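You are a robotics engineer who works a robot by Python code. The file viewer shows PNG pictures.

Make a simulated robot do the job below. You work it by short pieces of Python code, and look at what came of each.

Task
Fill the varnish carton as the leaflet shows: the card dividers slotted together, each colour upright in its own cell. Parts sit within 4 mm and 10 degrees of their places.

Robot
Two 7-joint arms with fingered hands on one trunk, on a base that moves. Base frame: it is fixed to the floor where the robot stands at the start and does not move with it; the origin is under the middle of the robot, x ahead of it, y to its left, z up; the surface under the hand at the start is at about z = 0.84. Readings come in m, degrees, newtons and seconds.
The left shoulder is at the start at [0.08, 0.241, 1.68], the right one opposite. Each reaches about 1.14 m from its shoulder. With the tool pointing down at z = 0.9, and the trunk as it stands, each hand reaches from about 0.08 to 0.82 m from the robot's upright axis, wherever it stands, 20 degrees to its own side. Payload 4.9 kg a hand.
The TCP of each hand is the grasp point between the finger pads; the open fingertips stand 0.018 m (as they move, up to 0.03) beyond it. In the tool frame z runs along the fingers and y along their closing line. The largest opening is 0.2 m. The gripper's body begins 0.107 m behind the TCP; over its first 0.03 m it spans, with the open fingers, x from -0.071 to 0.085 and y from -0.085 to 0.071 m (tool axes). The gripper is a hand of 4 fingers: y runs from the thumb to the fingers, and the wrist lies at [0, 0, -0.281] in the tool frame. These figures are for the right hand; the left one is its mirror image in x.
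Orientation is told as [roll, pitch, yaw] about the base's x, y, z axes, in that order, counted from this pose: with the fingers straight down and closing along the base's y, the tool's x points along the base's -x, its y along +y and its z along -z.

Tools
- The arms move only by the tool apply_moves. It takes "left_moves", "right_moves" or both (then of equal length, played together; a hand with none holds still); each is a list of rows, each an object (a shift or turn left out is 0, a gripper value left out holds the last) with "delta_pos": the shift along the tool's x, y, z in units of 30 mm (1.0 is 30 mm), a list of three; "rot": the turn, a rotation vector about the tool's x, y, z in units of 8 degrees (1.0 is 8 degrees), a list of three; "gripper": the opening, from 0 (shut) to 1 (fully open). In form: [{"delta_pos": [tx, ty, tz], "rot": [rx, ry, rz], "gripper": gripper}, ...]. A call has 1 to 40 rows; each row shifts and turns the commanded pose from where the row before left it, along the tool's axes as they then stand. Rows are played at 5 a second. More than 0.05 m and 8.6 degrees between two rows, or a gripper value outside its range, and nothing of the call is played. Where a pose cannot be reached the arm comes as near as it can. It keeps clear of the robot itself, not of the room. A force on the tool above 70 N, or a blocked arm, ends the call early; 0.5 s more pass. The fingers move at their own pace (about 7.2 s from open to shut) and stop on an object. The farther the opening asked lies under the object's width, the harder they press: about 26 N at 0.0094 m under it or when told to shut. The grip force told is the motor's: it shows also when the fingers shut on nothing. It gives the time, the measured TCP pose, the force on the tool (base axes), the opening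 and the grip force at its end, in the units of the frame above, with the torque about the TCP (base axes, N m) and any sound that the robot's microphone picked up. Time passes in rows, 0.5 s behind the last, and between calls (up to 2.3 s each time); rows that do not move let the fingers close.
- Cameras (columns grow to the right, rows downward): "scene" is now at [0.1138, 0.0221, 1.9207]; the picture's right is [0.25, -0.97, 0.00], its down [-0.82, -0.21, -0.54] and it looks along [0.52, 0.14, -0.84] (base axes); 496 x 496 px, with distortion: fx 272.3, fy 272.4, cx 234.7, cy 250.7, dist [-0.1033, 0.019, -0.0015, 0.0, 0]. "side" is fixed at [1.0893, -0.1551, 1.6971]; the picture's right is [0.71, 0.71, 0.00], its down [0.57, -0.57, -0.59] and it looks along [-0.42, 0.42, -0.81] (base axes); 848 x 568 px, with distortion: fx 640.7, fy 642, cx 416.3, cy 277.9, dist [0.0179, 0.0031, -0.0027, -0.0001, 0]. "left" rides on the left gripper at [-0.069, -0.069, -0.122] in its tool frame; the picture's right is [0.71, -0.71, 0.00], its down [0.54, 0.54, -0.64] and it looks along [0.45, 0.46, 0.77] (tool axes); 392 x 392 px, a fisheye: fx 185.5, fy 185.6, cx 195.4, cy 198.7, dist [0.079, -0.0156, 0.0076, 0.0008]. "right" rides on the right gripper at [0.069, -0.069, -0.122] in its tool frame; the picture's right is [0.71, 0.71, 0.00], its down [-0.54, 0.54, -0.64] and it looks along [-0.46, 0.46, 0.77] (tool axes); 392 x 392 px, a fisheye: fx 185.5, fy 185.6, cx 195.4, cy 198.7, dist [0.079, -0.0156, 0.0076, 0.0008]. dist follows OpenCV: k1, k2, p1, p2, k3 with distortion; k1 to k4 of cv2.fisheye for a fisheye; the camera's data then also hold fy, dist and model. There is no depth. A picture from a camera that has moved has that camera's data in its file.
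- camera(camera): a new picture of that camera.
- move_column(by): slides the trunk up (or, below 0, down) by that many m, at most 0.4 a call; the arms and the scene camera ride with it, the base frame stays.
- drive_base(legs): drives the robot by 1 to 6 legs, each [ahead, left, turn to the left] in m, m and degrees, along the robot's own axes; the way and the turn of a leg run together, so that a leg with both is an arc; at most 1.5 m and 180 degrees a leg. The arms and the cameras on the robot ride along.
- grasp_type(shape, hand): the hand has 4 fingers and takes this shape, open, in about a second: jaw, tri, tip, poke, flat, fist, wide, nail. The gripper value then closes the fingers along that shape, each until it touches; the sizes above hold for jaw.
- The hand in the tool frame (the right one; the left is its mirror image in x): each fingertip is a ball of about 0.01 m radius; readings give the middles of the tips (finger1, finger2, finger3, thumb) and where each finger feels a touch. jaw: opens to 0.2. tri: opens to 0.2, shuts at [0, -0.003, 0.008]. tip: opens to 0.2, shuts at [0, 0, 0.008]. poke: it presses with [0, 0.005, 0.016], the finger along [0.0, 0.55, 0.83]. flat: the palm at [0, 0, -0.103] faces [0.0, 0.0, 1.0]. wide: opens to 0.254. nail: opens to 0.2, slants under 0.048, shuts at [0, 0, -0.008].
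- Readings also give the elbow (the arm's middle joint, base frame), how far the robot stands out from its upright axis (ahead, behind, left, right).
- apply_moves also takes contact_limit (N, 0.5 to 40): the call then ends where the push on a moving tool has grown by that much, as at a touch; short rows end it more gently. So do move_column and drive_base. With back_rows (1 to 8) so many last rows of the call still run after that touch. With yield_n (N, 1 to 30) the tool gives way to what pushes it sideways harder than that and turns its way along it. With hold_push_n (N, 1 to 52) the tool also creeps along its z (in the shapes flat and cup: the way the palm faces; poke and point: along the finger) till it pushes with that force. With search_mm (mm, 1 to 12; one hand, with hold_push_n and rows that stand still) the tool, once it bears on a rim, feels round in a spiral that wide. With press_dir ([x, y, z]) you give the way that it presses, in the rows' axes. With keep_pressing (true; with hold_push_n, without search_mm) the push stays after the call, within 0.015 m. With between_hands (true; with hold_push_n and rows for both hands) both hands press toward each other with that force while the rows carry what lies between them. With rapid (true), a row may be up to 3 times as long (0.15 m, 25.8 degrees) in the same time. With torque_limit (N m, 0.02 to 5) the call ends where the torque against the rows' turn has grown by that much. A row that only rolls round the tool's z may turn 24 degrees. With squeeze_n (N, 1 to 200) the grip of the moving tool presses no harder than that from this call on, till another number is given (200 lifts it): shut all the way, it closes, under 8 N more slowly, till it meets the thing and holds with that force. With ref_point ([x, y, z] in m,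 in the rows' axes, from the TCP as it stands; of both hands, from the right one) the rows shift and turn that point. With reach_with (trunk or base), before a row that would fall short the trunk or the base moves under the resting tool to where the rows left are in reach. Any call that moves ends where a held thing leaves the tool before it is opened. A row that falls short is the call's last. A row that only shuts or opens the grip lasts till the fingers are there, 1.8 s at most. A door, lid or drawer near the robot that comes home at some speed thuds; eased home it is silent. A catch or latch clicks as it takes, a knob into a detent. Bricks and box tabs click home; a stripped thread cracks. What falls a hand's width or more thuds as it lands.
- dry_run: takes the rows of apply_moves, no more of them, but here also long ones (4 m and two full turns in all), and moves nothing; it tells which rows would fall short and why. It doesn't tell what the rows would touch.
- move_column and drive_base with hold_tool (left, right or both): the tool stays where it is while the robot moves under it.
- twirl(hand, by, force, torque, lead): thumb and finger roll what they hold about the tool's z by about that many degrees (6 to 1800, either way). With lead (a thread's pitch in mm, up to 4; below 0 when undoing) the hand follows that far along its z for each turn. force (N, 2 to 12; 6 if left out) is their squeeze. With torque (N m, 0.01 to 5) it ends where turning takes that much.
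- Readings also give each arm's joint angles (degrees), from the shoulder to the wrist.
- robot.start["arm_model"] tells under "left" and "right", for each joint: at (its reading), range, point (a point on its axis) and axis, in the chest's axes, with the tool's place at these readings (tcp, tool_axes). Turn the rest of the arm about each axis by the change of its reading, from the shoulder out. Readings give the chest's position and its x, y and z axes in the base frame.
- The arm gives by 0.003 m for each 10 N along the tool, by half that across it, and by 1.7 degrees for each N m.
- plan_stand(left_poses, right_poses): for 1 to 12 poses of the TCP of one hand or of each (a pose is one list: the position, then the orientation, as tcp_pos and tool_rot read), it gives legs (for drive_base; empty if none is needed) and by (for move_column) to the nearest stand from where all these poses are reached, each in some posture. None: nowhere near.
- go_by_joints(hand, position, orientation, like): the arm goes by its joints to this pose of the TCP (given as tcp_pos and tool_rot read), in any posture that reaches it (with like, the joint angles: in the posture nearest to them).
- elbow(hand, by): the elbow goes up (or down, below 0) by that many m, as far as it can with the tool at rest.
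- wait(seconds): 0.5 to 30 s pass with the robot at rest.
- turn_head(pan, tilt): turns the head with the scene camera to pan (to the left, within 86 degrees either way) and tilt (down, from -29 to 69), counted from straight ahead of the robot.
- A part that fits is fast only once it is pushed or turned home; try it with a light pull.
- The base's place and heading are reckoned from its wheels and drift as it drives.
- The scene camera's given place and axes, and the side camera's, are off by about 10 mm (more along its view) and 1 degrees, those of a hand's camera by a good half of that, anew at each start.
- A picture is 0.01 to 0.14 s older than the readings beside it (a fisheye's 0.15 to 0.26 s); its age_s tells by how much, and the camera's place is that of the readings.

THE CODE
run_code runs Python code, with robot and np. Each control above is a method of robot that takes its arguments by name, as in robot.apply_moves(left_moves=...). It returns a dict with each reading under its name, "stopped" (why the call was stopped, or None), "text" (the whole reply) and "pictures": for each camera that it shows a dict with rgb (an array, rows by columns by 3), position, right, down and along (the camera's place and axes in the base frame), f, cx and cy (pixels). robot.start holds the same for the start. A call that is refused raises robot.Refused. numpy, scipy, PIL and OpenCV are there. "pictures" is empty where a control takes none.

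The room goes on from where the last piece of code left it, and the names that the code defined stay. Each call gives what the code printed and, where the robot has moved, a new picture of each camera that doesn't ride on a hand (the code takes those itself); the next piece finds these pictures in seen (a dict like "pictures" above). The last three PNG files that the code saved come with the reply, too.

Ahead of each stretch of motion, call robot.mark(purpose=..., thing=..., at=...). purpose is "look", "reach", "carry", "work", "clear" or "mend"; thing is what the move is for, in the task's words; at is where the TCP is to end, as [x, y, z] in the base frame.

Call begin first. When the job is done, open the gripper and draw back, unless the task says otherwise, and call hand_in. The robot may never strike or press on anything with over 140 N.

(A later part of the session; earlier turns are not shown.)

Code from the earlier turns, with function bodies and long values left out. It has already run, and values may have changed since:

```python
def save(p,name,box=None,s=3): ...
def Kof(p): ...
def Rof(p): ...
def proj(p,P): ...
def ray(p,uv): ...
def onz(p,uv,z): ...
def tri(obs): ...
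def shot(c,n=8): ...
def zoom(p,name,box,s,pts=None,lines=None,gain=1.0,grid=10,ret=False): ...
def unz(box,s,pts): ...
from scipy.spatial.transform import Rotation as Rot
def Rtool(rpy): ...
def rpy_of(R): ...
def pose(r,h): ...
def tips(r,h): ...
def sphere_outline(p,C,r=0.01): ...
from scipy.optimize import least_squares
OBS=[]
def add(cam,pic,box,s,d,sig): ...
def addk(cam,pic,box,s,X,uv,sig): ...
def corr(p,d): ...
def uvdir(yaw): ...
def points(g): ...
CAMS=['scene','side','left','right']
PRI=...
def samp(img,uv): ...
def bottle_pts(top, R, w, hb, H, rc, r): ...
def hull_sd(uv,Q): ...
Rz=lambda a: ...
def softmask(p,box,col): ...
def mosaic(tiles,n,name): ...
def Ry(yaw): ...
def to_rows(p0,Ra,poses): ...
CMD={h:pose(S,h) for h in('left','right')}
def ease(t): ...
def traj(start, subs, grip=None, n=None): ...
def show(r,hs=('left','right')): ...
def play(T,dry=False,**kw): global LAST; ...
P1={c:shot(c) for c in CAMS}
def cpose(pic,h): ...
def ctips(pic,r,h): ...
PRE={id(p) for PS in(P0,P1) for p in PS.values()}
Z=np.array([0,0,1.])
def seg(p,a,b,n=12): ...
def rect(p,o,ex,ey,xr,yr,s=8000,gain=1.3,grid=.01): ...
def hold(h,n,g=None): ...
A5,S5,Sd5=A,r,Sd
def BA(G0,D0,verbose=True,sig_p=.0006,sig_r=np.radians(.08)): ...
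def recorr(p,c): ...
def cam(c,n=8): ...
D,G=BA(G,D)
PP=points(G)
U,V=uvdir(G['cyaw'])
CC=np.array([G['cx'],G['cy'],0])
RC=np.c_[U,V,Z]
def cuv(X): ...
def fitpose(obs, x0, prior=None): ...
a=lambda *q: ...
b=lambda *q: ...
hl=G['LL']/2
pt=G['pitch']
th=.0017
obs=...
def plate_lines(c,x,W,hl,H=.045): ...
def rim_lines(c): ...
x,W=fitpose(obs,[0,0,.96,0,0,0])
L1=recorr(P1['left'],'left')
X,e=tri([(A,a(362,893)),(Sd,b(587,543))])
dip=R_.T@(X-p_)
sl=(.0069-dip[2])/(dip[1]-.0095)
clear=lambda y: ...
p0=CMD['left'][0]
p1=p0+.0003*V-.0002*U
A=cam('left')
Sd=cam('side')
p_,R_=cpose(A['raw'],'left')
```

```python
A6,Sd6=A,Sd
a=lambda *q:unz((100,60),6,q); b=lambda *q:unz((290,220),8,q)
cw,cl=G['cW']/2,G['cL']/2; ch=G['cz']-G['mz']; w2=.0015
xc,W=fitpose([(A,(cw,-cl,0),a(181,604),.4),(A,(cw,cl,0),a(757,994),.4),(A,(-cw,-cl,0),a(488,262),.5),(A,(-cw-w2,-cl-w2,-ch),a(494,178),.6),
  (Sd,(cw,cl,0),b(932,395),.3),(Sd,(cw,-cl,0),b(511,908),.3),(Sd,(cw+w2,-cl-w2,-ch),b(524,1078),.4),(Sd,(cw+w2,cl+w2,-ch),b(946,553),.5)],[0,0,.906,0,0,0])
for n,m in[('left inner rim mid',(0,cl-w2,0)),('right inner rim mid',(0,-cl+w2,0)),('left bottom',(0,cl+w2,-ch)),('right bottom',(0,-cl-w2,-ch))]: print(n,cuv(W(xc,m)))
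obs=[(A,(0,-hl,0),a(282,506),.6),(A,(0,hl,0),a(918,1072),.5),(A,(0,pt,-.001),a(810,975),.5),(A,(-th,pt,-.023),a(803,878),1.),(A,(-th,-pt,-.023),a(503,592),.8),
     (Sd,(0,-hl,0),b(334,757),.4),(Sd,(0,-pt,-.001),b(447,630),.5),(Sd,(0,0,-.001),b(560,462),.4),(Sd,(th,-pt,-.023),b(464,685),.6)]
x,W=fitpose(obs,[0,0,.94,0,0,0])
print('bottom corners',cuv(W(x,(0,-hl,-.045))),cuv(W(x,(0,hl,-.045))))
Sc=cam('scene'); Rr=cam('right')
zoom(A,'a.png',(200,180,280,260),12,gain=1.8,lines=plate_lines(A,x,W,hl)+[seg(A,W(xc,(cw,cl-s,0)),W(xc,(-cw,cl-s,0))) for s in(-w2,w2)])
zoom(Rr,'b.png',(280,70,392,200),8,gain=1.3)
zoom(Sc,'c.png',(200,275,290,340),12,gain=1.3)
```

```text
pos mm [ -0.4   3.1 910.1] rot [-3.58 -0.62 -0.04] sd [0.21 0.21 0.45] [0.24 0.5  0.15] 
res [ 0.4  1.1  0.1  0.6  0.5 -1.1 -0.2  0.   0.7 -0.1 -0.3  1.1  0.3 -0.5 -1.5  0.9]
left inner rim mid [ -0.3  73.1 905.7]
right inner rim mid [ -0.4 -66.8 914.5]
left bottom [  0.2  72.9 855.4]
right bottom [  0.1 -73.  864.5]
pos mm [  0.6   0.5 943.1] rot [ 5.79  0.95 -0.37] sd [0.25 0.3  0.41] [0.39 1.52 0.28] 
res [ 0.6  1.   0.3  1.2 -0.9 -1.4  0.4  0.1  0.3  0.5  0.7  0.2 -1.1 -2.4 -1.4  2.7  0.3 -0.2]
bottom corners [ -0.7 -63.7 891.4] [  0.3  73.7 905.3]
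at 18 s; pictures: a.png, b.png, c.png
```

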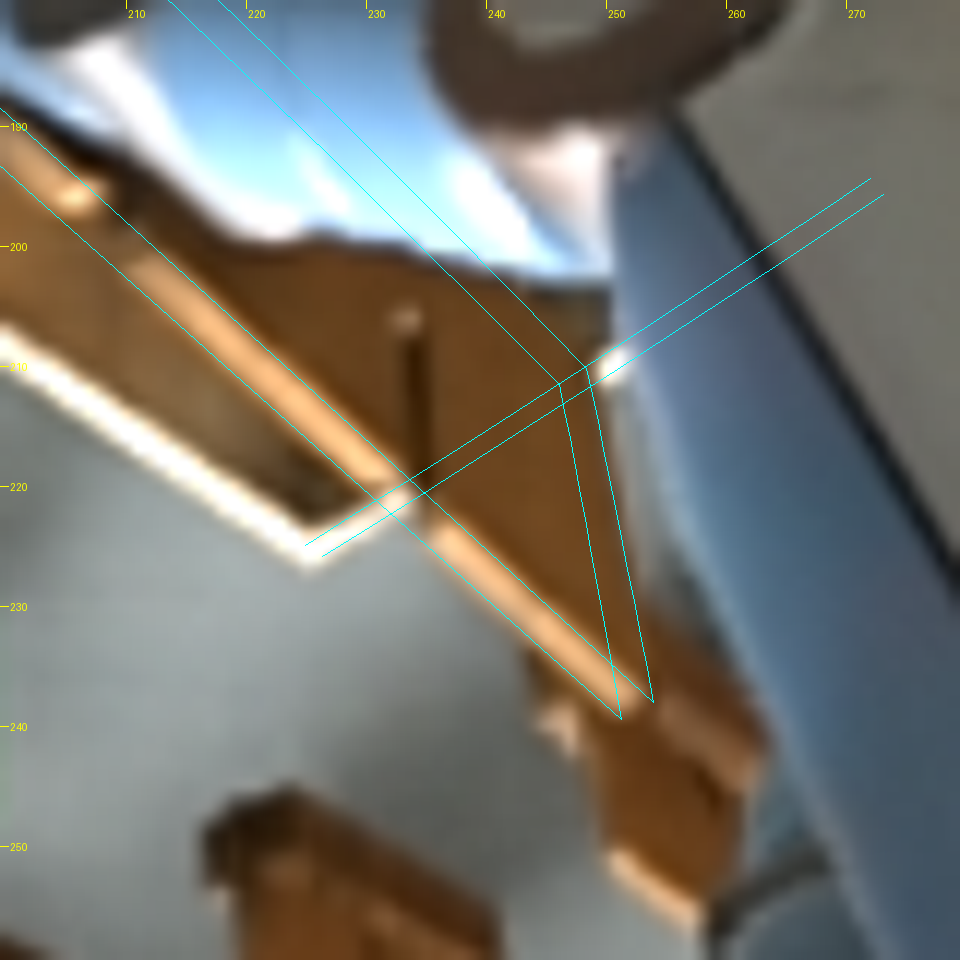

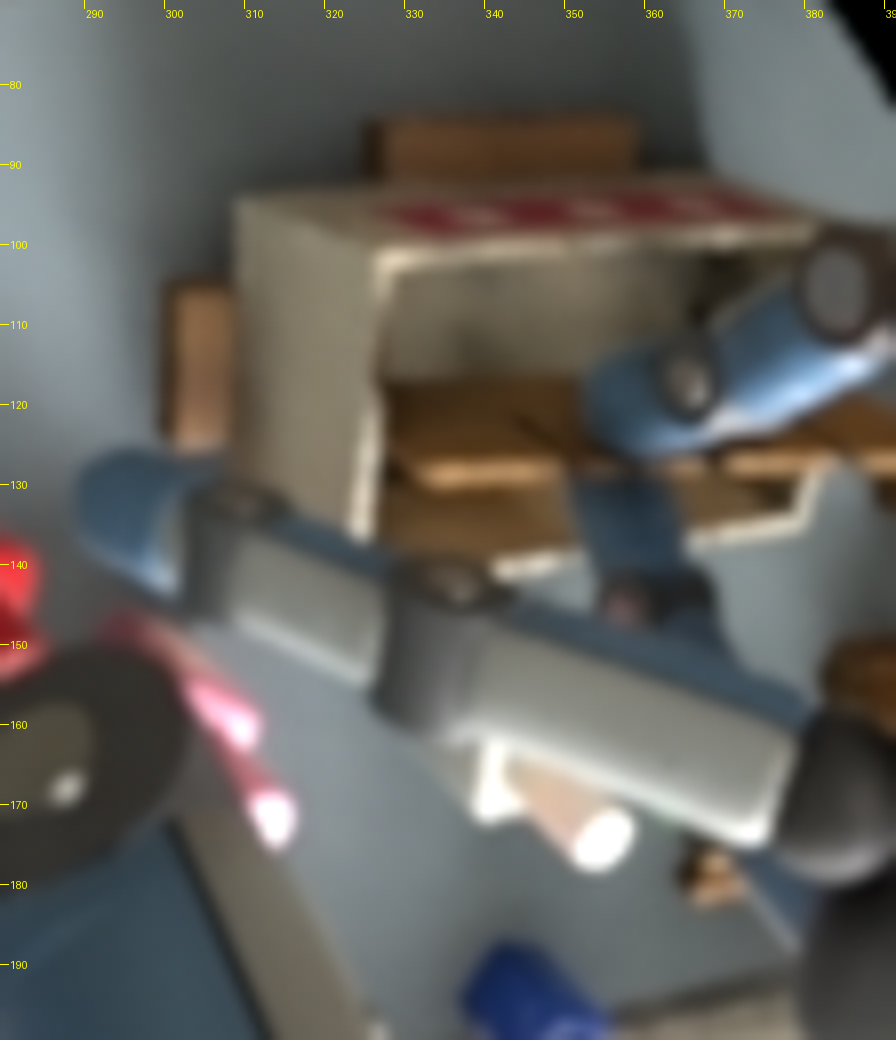

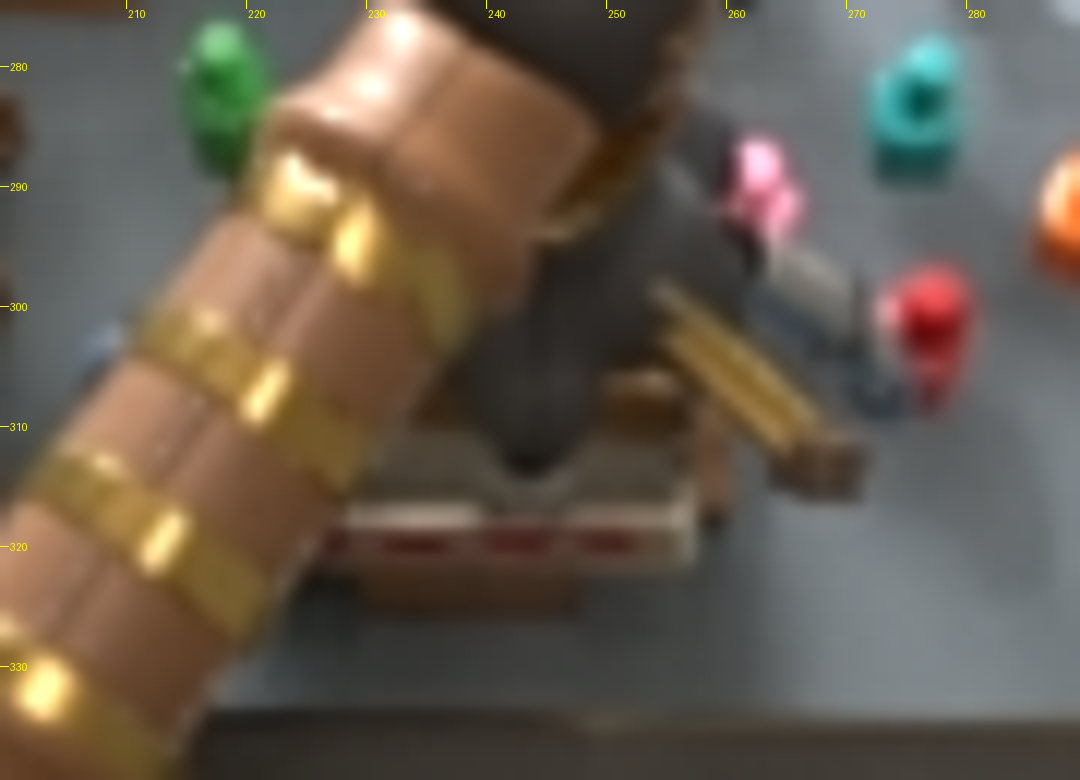

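```python
def retarget(h,x,W,m,to_uvz,rot_deg):
    # hand pose that brings model point m of the held part (pose x) to to_uvz with the part's rotation rot_deg
    dR=RC@(Rot.from_rotvec(rot_deg,degrees=True)*Rot.from_rotvec(x[3:6],degrees=True).inv()).as_matrix()@RC.T
    now=cpose(robot.camera(camera=h)['pictures'][h],h)[0]
    new=CC+RC@np.array(to_uvz)+dR@(now-W(x,m))
    return CMD[h][0]+new-now,dR@CMD[h][1]
q,Rq=retarget('left',x,W,(0,hl,-.045),(0,.0683,.9083),[2.0,.95,-.1])
print(cuv(q),rpy_of(Rq))
robot.mark(purpose='mend',thing='long card divider',at=q.tolist())
r=play({'left':traj(CMD['left'],[(q,Rq,0,8)])})
A=cam('left'); Sd=cam('side'); p_,R_=cpose(A['raw'],'left'); print(cuv(p_),rpy_of(R_))
zoom(A,'a.png',(110,70,310,260),6.5,gain=1.3,lines=rim_lines(A))
zoom(Sd,'b.png',(290,220,430,370),8,gain=1.2,lines=rim_lines(Sd))
```

```text
[ -0.1 -18.7 949. ] [ -0.1166  -3.5902 -75.6981]
t 20.1 stopped None {'left_touch': [None, [0.0002, 0.0015, 0.0075], None, [-0.0006, -0.0012, 0.0072]]}
left [0.6456, 0.1669, 0.947] [0.0, -3.6, -75.8] F [0.3, 0.3, 0.5] M [0.01, -0.02, 0.01] open 0.0005 ff 14.9 
  tips [[-0.1157, -0.0001, 0.0065], [0.0003, 0.0095, 0.0069], [0.1285, 0.0001, -0.0001], [-0.0003, -0.0079, 0.0071]] 
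  q [2.9, -4.9, -19.7, 100.0, 1.4, -93.3, 30.9] cmd [0.6467 0.1662 0.949 ] [ -0.1166  -3.5902 -75.6981]
[  1.7 -17.2 947.5] [  0.0421  -3.6248 -75.7692]
at 20 s; pictures: scene, side, a.png, b.png
```

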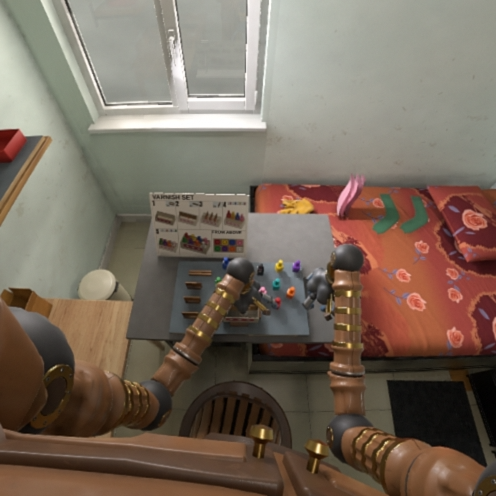

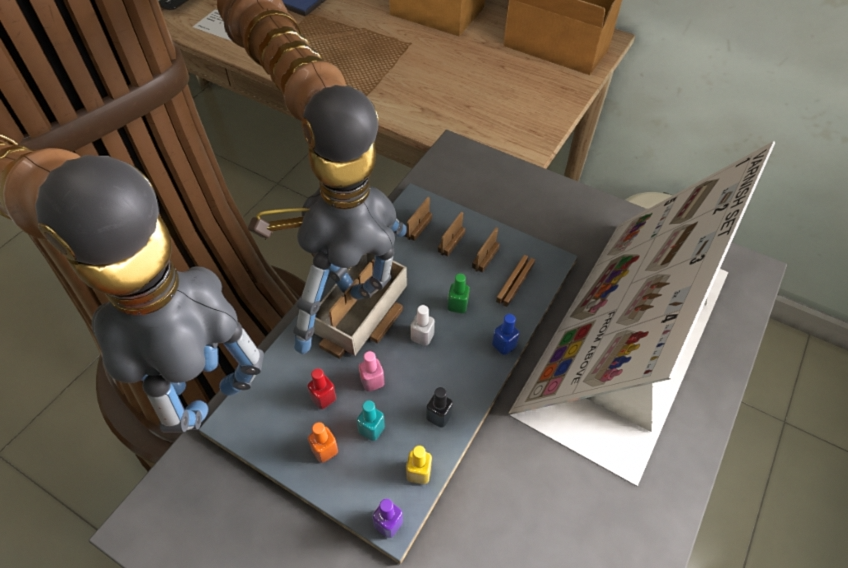

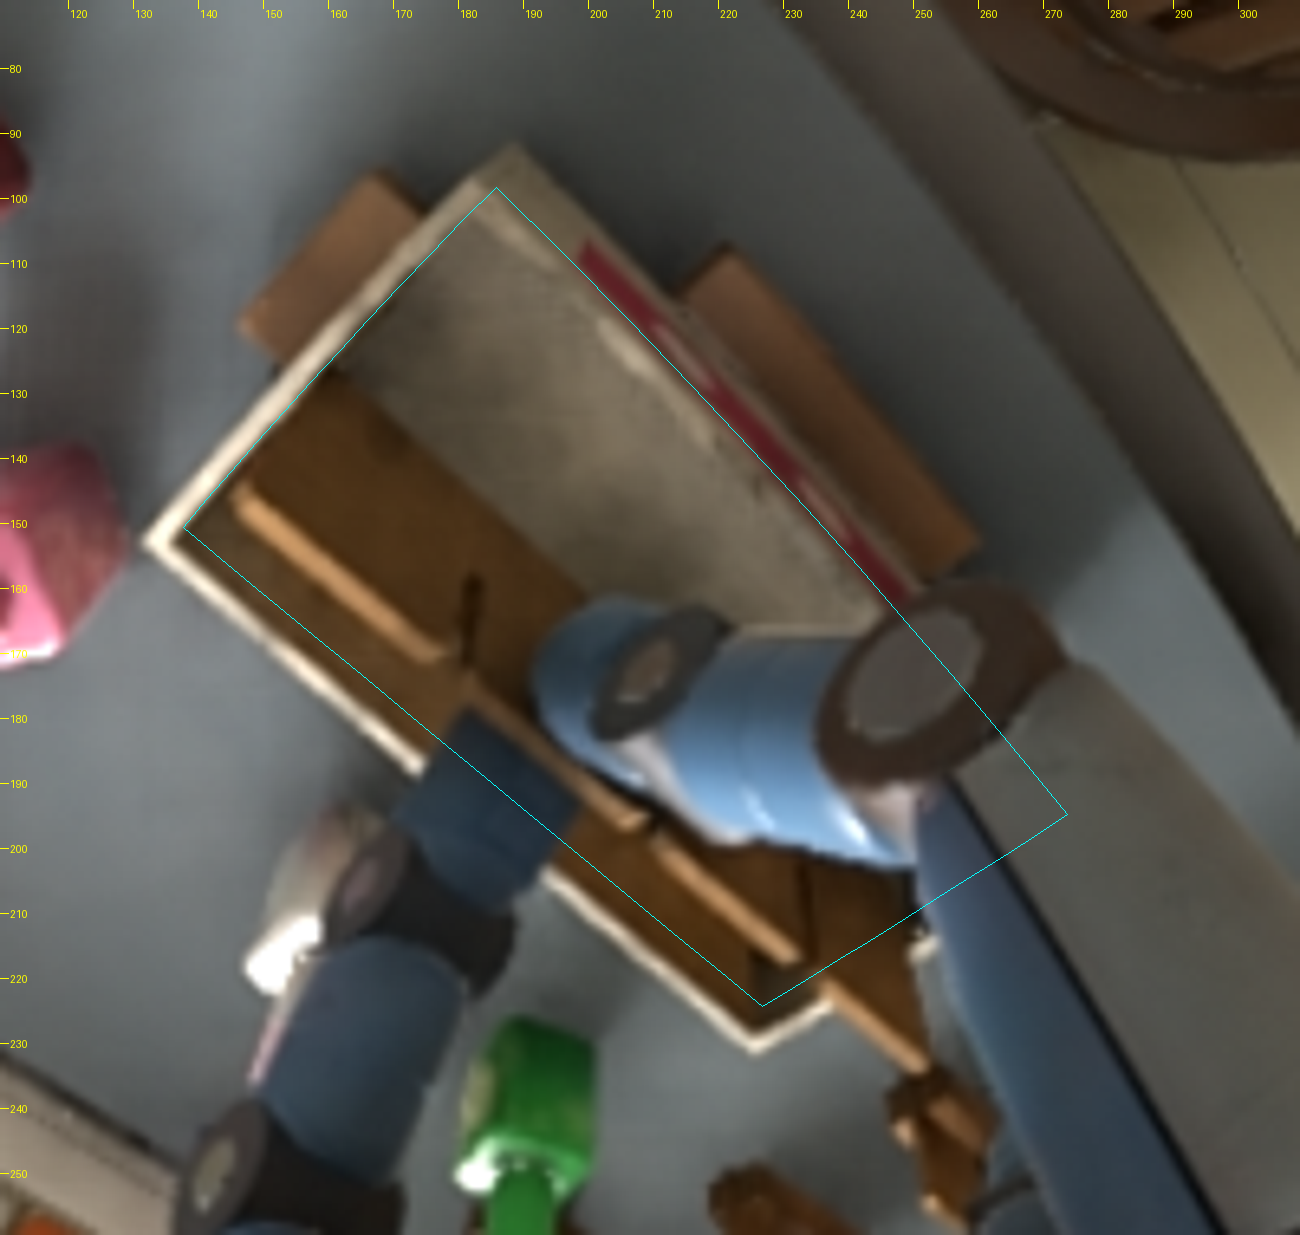

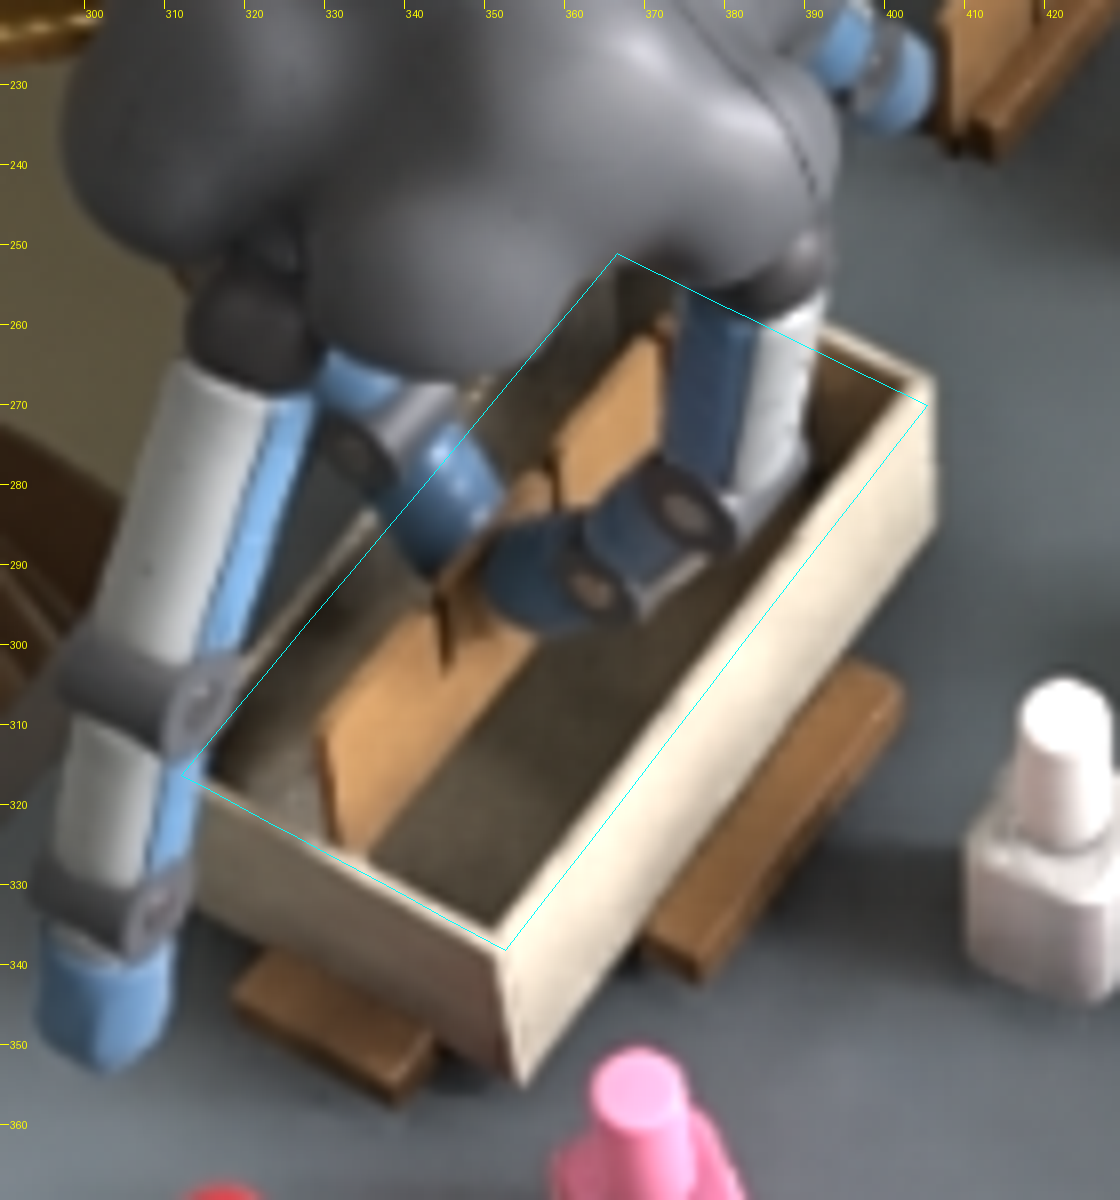

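```python
A7,Sd7=A,Sd
a=lambda *q:unz((110,70),6.5,q); b=lambda *q:unz((290,220),8,q)
xc,W=fitpose([(A,(cw,-cl,0),a(156,541),.4),(A,(cw,cl,0),a(754,1046),.4),(A,(-cw,-cl,0),a(474,192),.8),(A,(-cw-w2,-cl-w2,-ch),a(513,142),.6),
  (Sd,(cw,cl,0),b(920,380),.3),(Sd,(cw,-cl,0),b(493,937),.3),(Sd,(cw+w2,-cl-w2,-ch),b(523,1089),.4),(Sd,(cw+w2,cl+w2,-ch),b(940,527),.5)],[0,0,.906,0,0,0])
for n,m in[('left inner rim mid',(0,cl-w2,0)),('right inner rim mid',(0,-cl+w2,0)),('left bottom',(0,cl+w2,-ch)),('right bottom',(0,-cl-w2,-ch))]: print(n,cuv(W(xc,m)))
obs=[(A,(0,-hl,0),a(238,496),.5),(A,(0,hl,0),a(924,1067),.5),(A,(0,pt,-.001),a(808,972),.5),(A,(-th,-pt,-.023),a(476,578),.8),(A,(0,0,-.001),a(648,834),.6),
     (Sd,(0,-hl,0),b(321,735),.4),(Sd,(0,0,-.001),b(552,456),.4),(Sd,(th,-pt,-.023),b(447,674),.6),(Sd,(0,pt,-.001),b(654,328),.8)]
x,W=fitpose(obs,[0,0,.94,0,0,0])
print('bottom corners',cuv(W(x,(0,-hl,-.045))),cuv(W(x,(0,hl,-.045))))
Sc=cam('scene'); Rr=cam('right')
zoom(A,'a.png',(130,100,200,170),14,gain=1.8)
zoom(Rr,'b.png',(280,70,392,200),8,gain=1.3,lines=plate_lines(Rr,x,W,hl))
zoom(A,'c.png',(200,180,280,260),12,gain=1.8,lines=plate_lines(A,x,W,hl)+[seg(A,W(xc,(cw,cl-s,0)),W(xc,(-cw,cl-s,0))) for s in(-w2,w2)])
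print(LAST['text'])
```

```text
pos mm [  0.5  -2.4 915.8] rot [ 1.38 -0.61 -0.25] sd [0.23 0.24 0.47] [0.26 0.57 0.16] 
res [-1.1 -0.6  0.6 -0.5  0.6 -1.6 -0.1 -0.6  1.2 -0.5  0.9  0.2  0.3 -1.1  0.3  0.2]
left inner rim mid [  0.8  67.7 917.5]
right inner rim mid [  0.2 -72.5 914.1]
left bottom [  1.3  71.9 867.4]
right bottom [  0.7 -74.3 863.9]
pos mm [  1.8  -1.9 949.4] rot [-1.49  1.2   0.06] sd [0.24 0.26 0.39] [0.37 1.67 0.25] 
res [-0.8 -1.   1.   2.   0.3 -1.1 -0.3 -1.2 -0.3 -0.8  1.9 -3.  -0.2  1.9  0.6  0.2  1.3  0.3]
bottom corners [  0.9 -72.1 906.2] [  0.7  66.  902.6]
clock: 20.1
left_tcp_pos: [0.6456, 0.1669, 0.947]
left_tool_rot: [0.0, -3.6, -75.8]
left_ft_force: [0.3, 0.3, 0.5]
left_moment: [0.01, -0.02, 0.01]
left_opening: 0.0005
left_finger_force: 14.9
left_shape: tip
left_fingertips: [[-0.1157, -0.0001, 0.0065], [0.0003, 0.0095, 0.0069], [0.1285, 0.0001, -0.0001], [-0.0003, -0.0079, 0.0071]]
left_touch: [-, [0.0002, 0.0015, 0.0075], -, [-0.0006, -0.0012, 0.0072]]
left_joint angles: [2.9, -4.9, -19.7, 100.0, 1.4, -93.3, 30.9]
left_elbow: [0.2418, 0.3033, 1.2304]
right_tcp_pos: [0.6895, -0.0846, 1.0516]
right_tool_rot: [0.1, 0.2, -45.0]
right_ft_force: [-0.4, -0.5, -0.8]
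right_moment: [-0.01, -0.01, 0.0]
right_opening: 0.0385
right_finger_force: 0.0
right_shape: jaw
right_fingertips: [[0.0285, 0.0, 0.0084], [-0.0001, 0.0288, 0.0084], [-0.0288, -0.0006, 0.0085], [0.0002, -0.0286, 0.0086]]
right_joint angles: [10.6, 1.2, -20.9, 108.5, 0.8, -109.6, -34.5]
right_elbow: [0.2902, -0.1596, 1.2347]
left joints allow a turn about the tool's z of: [200.0, -140.0]
trunk travel left (down, up): [-0.698, 0.142]
robot x, y, heading: [0.1619, 0.0768, 0.2]
stands out: [0.602, 0.3, 0.323, 0.332]
chest position: [0.1646, 0.0746, 1.6813]
chest axes: [[1.0, 0.0041, -0.0026], [-0.0041, 1.0, 0.0001], [0.0026, -0.0001, 1.0]]
head pan, tilt: [14.7, 57.4]
at 20 s; pictures: a.png, b.png, c.png
```

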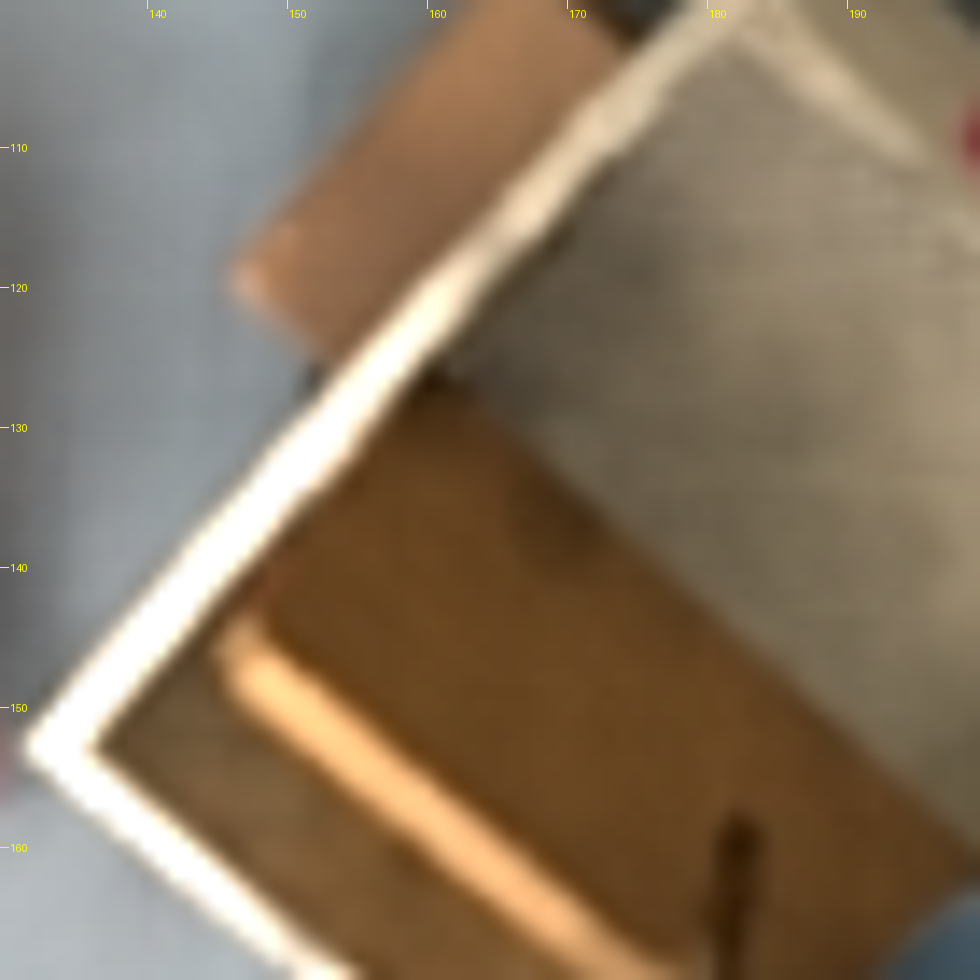

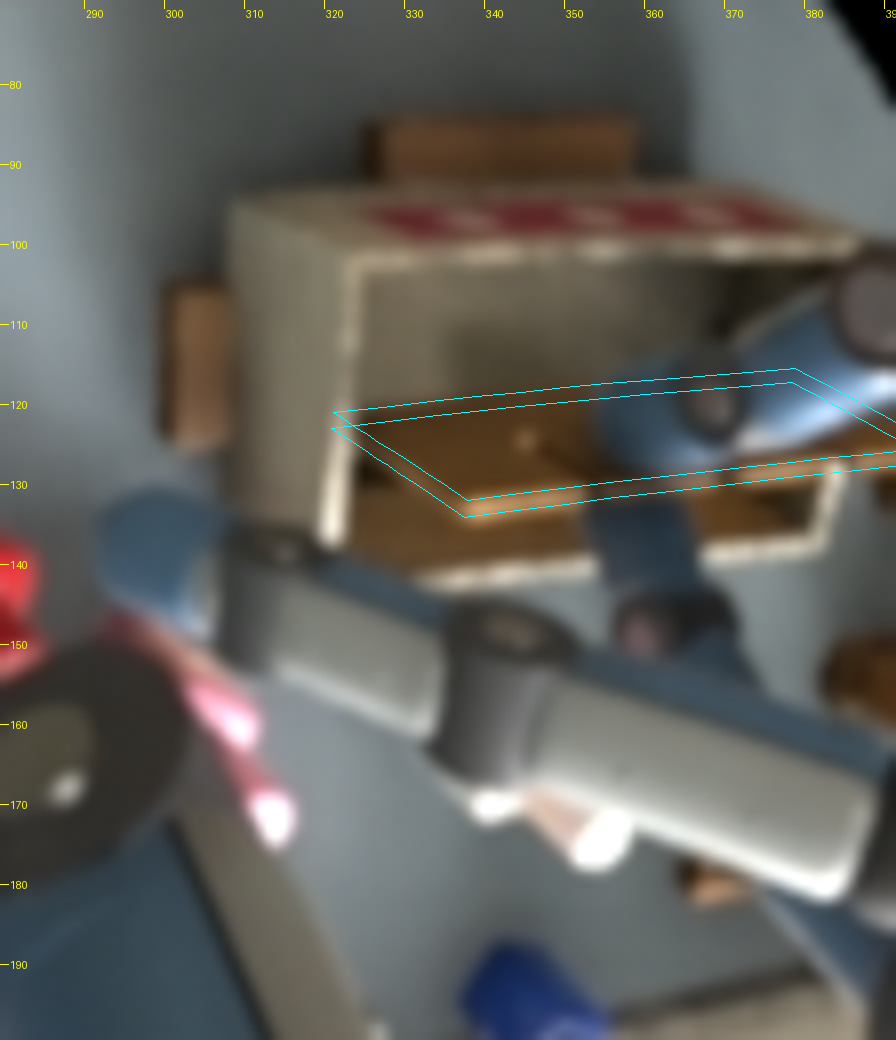

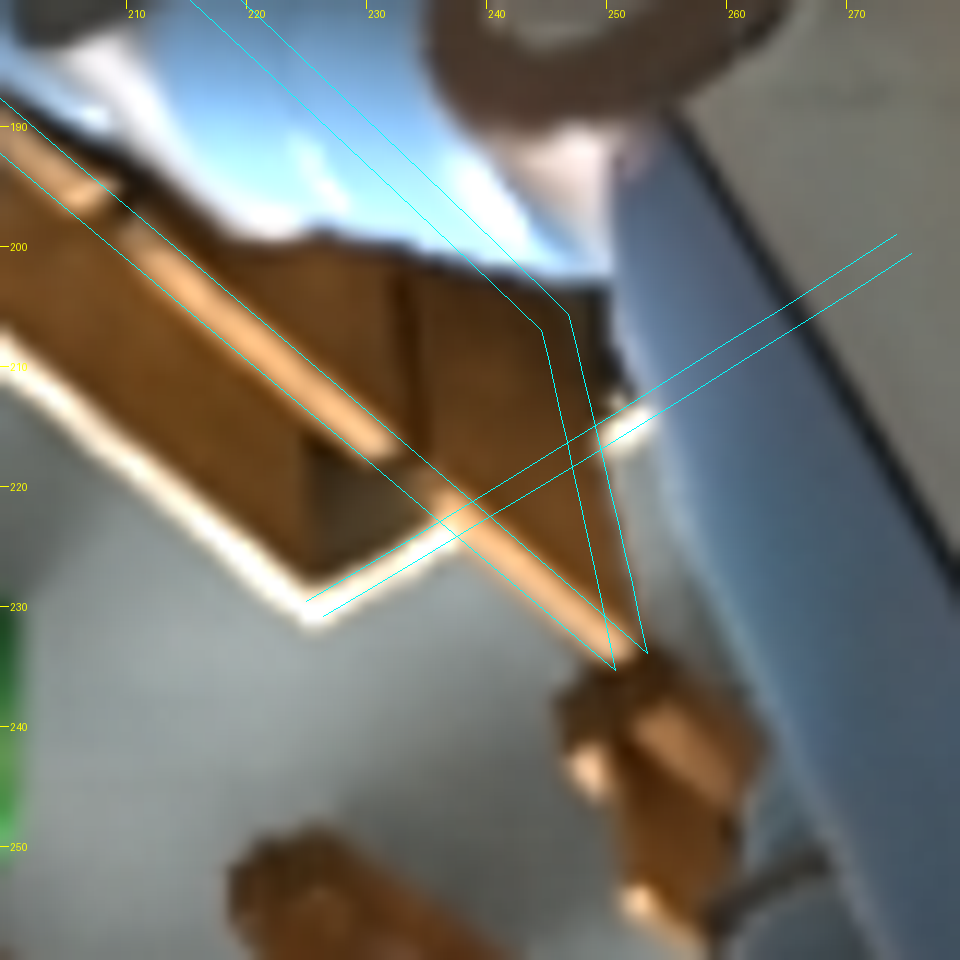

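```python
def look(h='left',boxA=(110,70,310,260),sA=6.5):
    global A,Sd
    A=cam(h); Sd=cam('side'); p_,R_=cpose(A['raw'],h); print('tcp uvz',cuv(p_),rpy_of(R_),'cmd',cuv(CMD[h][0]))
    zoom(A,'a.png',boxA,sA,gain=1.3,lines=rim_lines(A))
    zoom(Sd,'b.png',(290,220,430,370),8,gain=1.2,lines=rim_lines(Sd))
q=CMD['left'][0]+RC@[-.0003,.0010,-.015]
robot.mark(purpose='mend',thing='long card divider',at=q.tolist())
r=play({'left':traj(CMD['left'],[(q,None,0,7)])},contact_limit=6)
look()
```

```text
t 21.8 stopped None {'left_touch': [None, [-0.0004, 0.0021, 0.0069], None, [0.0, -0.0008, 0.0076]]}
left [0.6454, 0.1691, 0.932] [0.0, -3.6, -75.7] F [0.1, -0.2, -0.5] M [0.04, 0.0, 0.0] open 0.0004 ff 15.1 
  tips [[-0.1157, -0.0001, 0.0065], [0.0003, 0.0095, 0.0069], [0.1285, 0.0001, -0.0001], [-0.0003, -0.0079, 0.0071]] 
  q [2.9, -5.0, -19.6, 97.9, 1.4, -91.3, 30.7] cmd [0.6462 0.1671 0.934 ] [ -0.1166  -3.5902 -75.6981]
tcp uvz [  1.2 -16.3 931.2] [ -0.0275  -3.6435 -75.7237] cmd [ -0.4 -17.7 934. ]
at 22 s; pictures: scene, side, a.png, b.png
```

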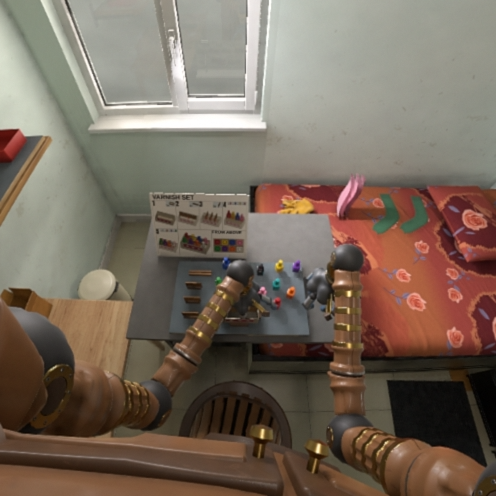

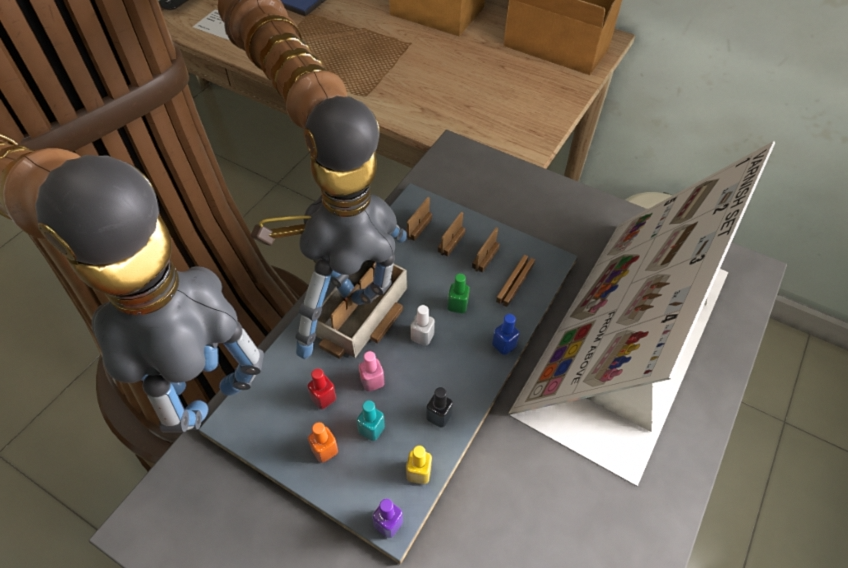

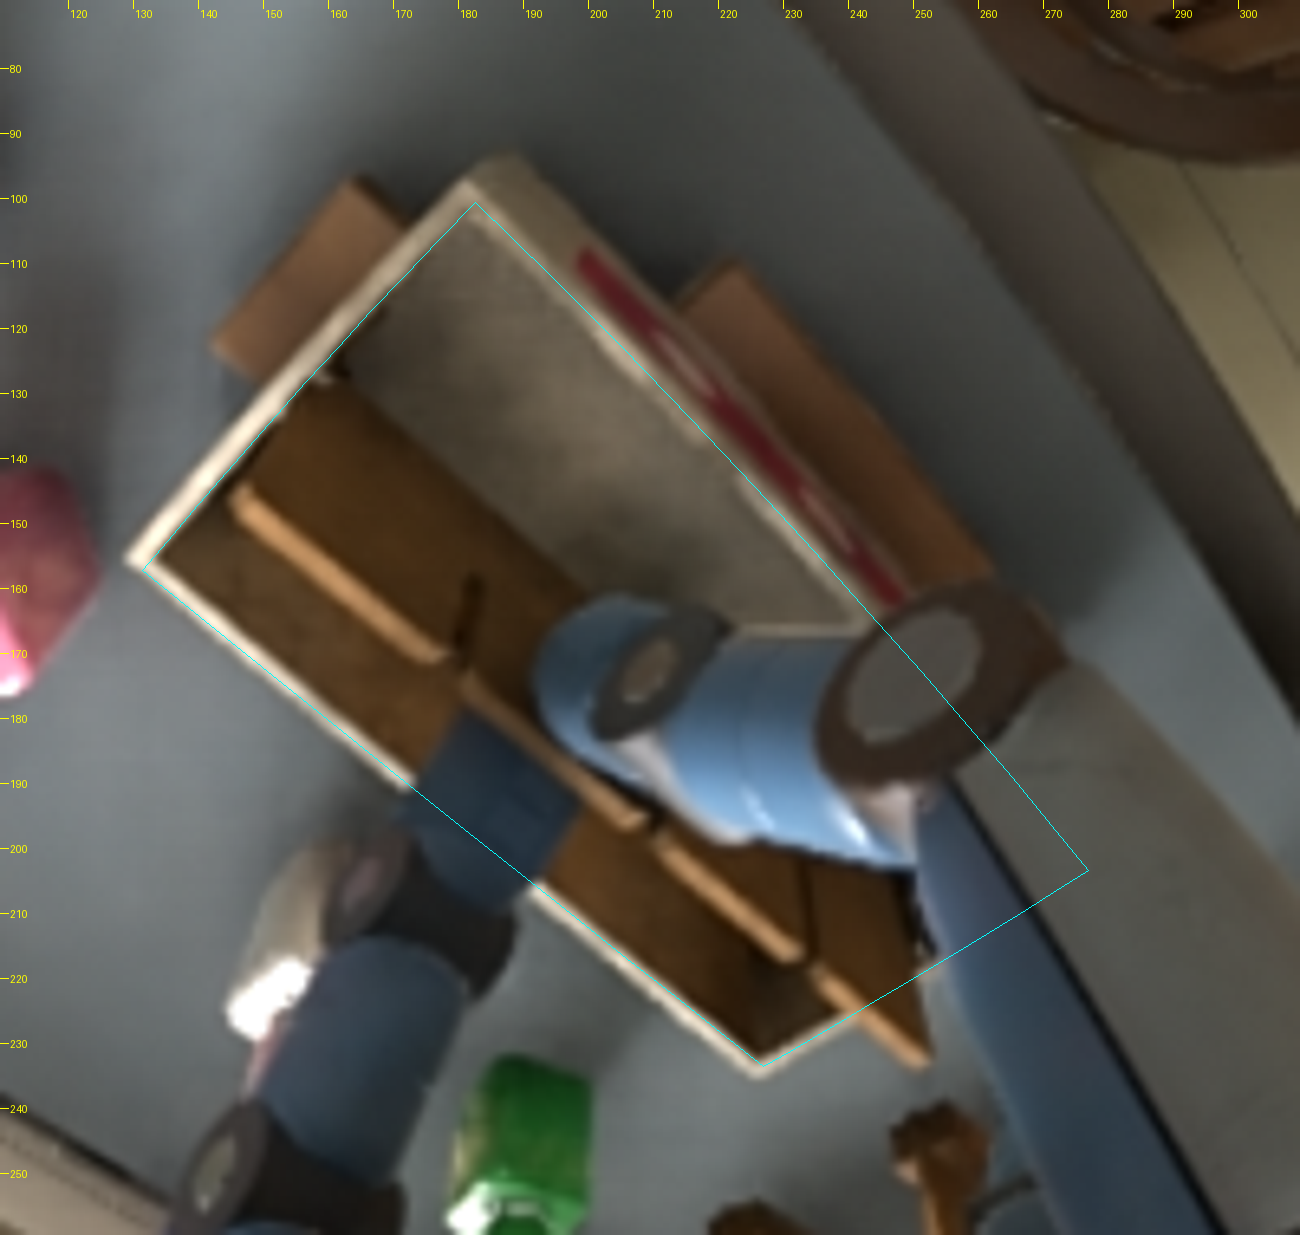

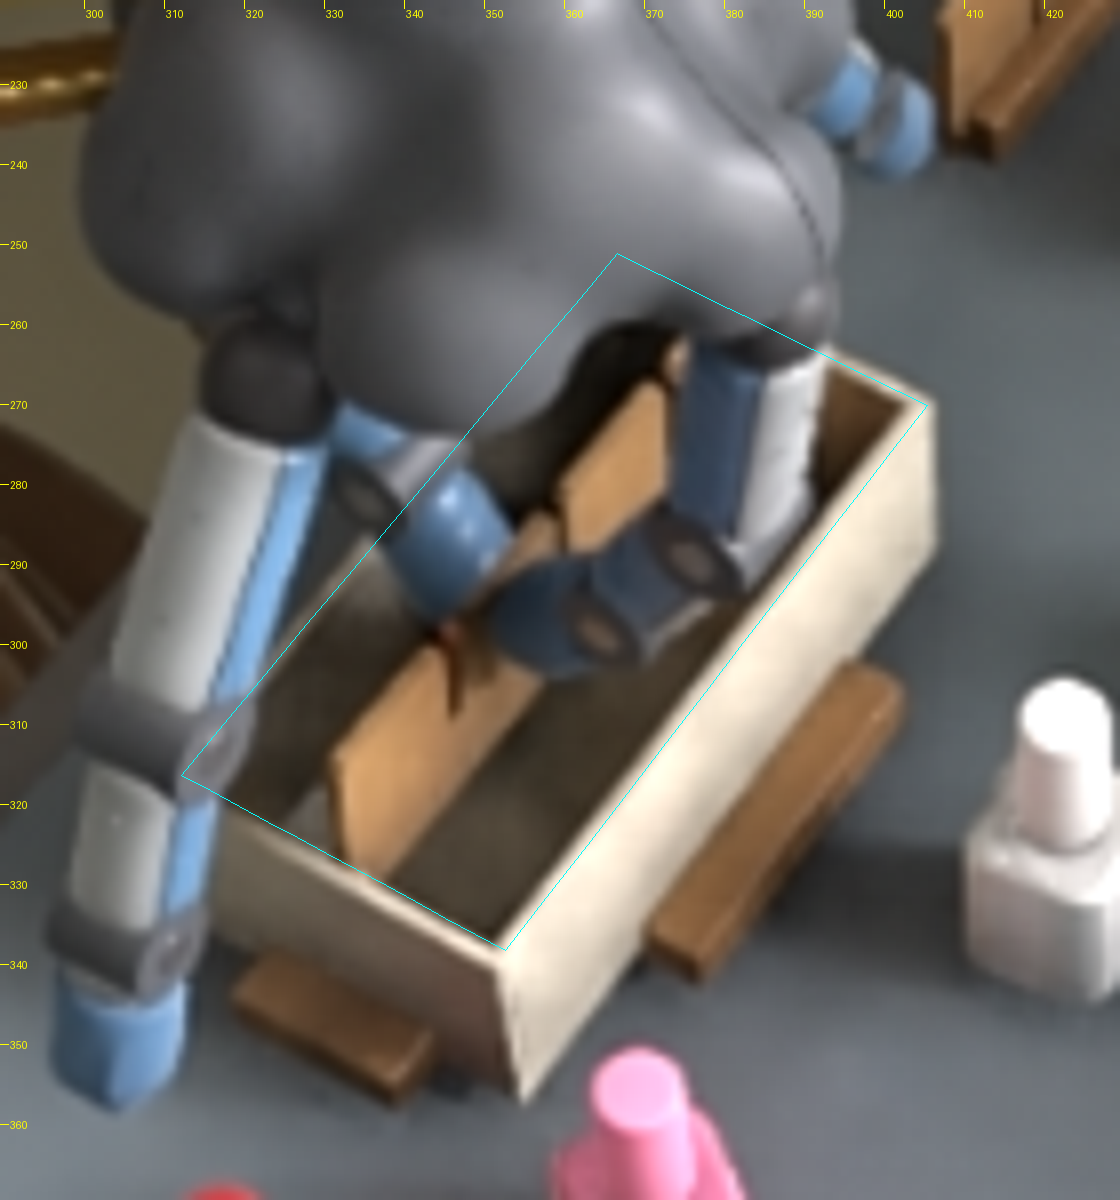

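```python
q=CMD['left'][0]+RC@[-.0003,.0005,-.0265]
Rq=Rot.from_rotvec(U*1.5,degrees=True).as_matrix()@CMD['left'][1]
robot.mark(purpose='carry',thing='long card divider',at=q.tolist())
r=play({'left':traj(CMD['left'],[(CMD['left'][0],Rq,0,4),(q,None,0,9)])},contact_limit=4)
look()
```

```text
t 23.8 stopped None {'left_touch': [None, [0.0, 0.0018, 0.007], None, [-0.0003, 0.0002, 0.0075]]}
left [0.6436, 0.1676, 0.9058] [-0.2, -2.3, -75.8] F [-0.1, 0.7, 0.0] M [0.01, 0.0, -0.02] open 0.0004 ff 15.3 
  tips [[-0.1157, -0.0001, 0.0065], [0.0003, 0.0095, 0.0069], [0.1285, 0.0001, -0.0001], [-0.0003, -0.0079, 0.0071]] 
  q [2.4, -4.2, -20.0, 93.6, 0.6, -88.5, 31.6] cmd [0.6458 0.1675 0.9075] [ -0.1047  -2.0902 -75.6987]
tcp uvz [  0.5 -17.5 905.9] [ -0.1616  -2.1735 -75.6487] cmd [ -0.7 -17.2 907.5]
at 24 s; pictures: scene, side, a.png, b.png
```

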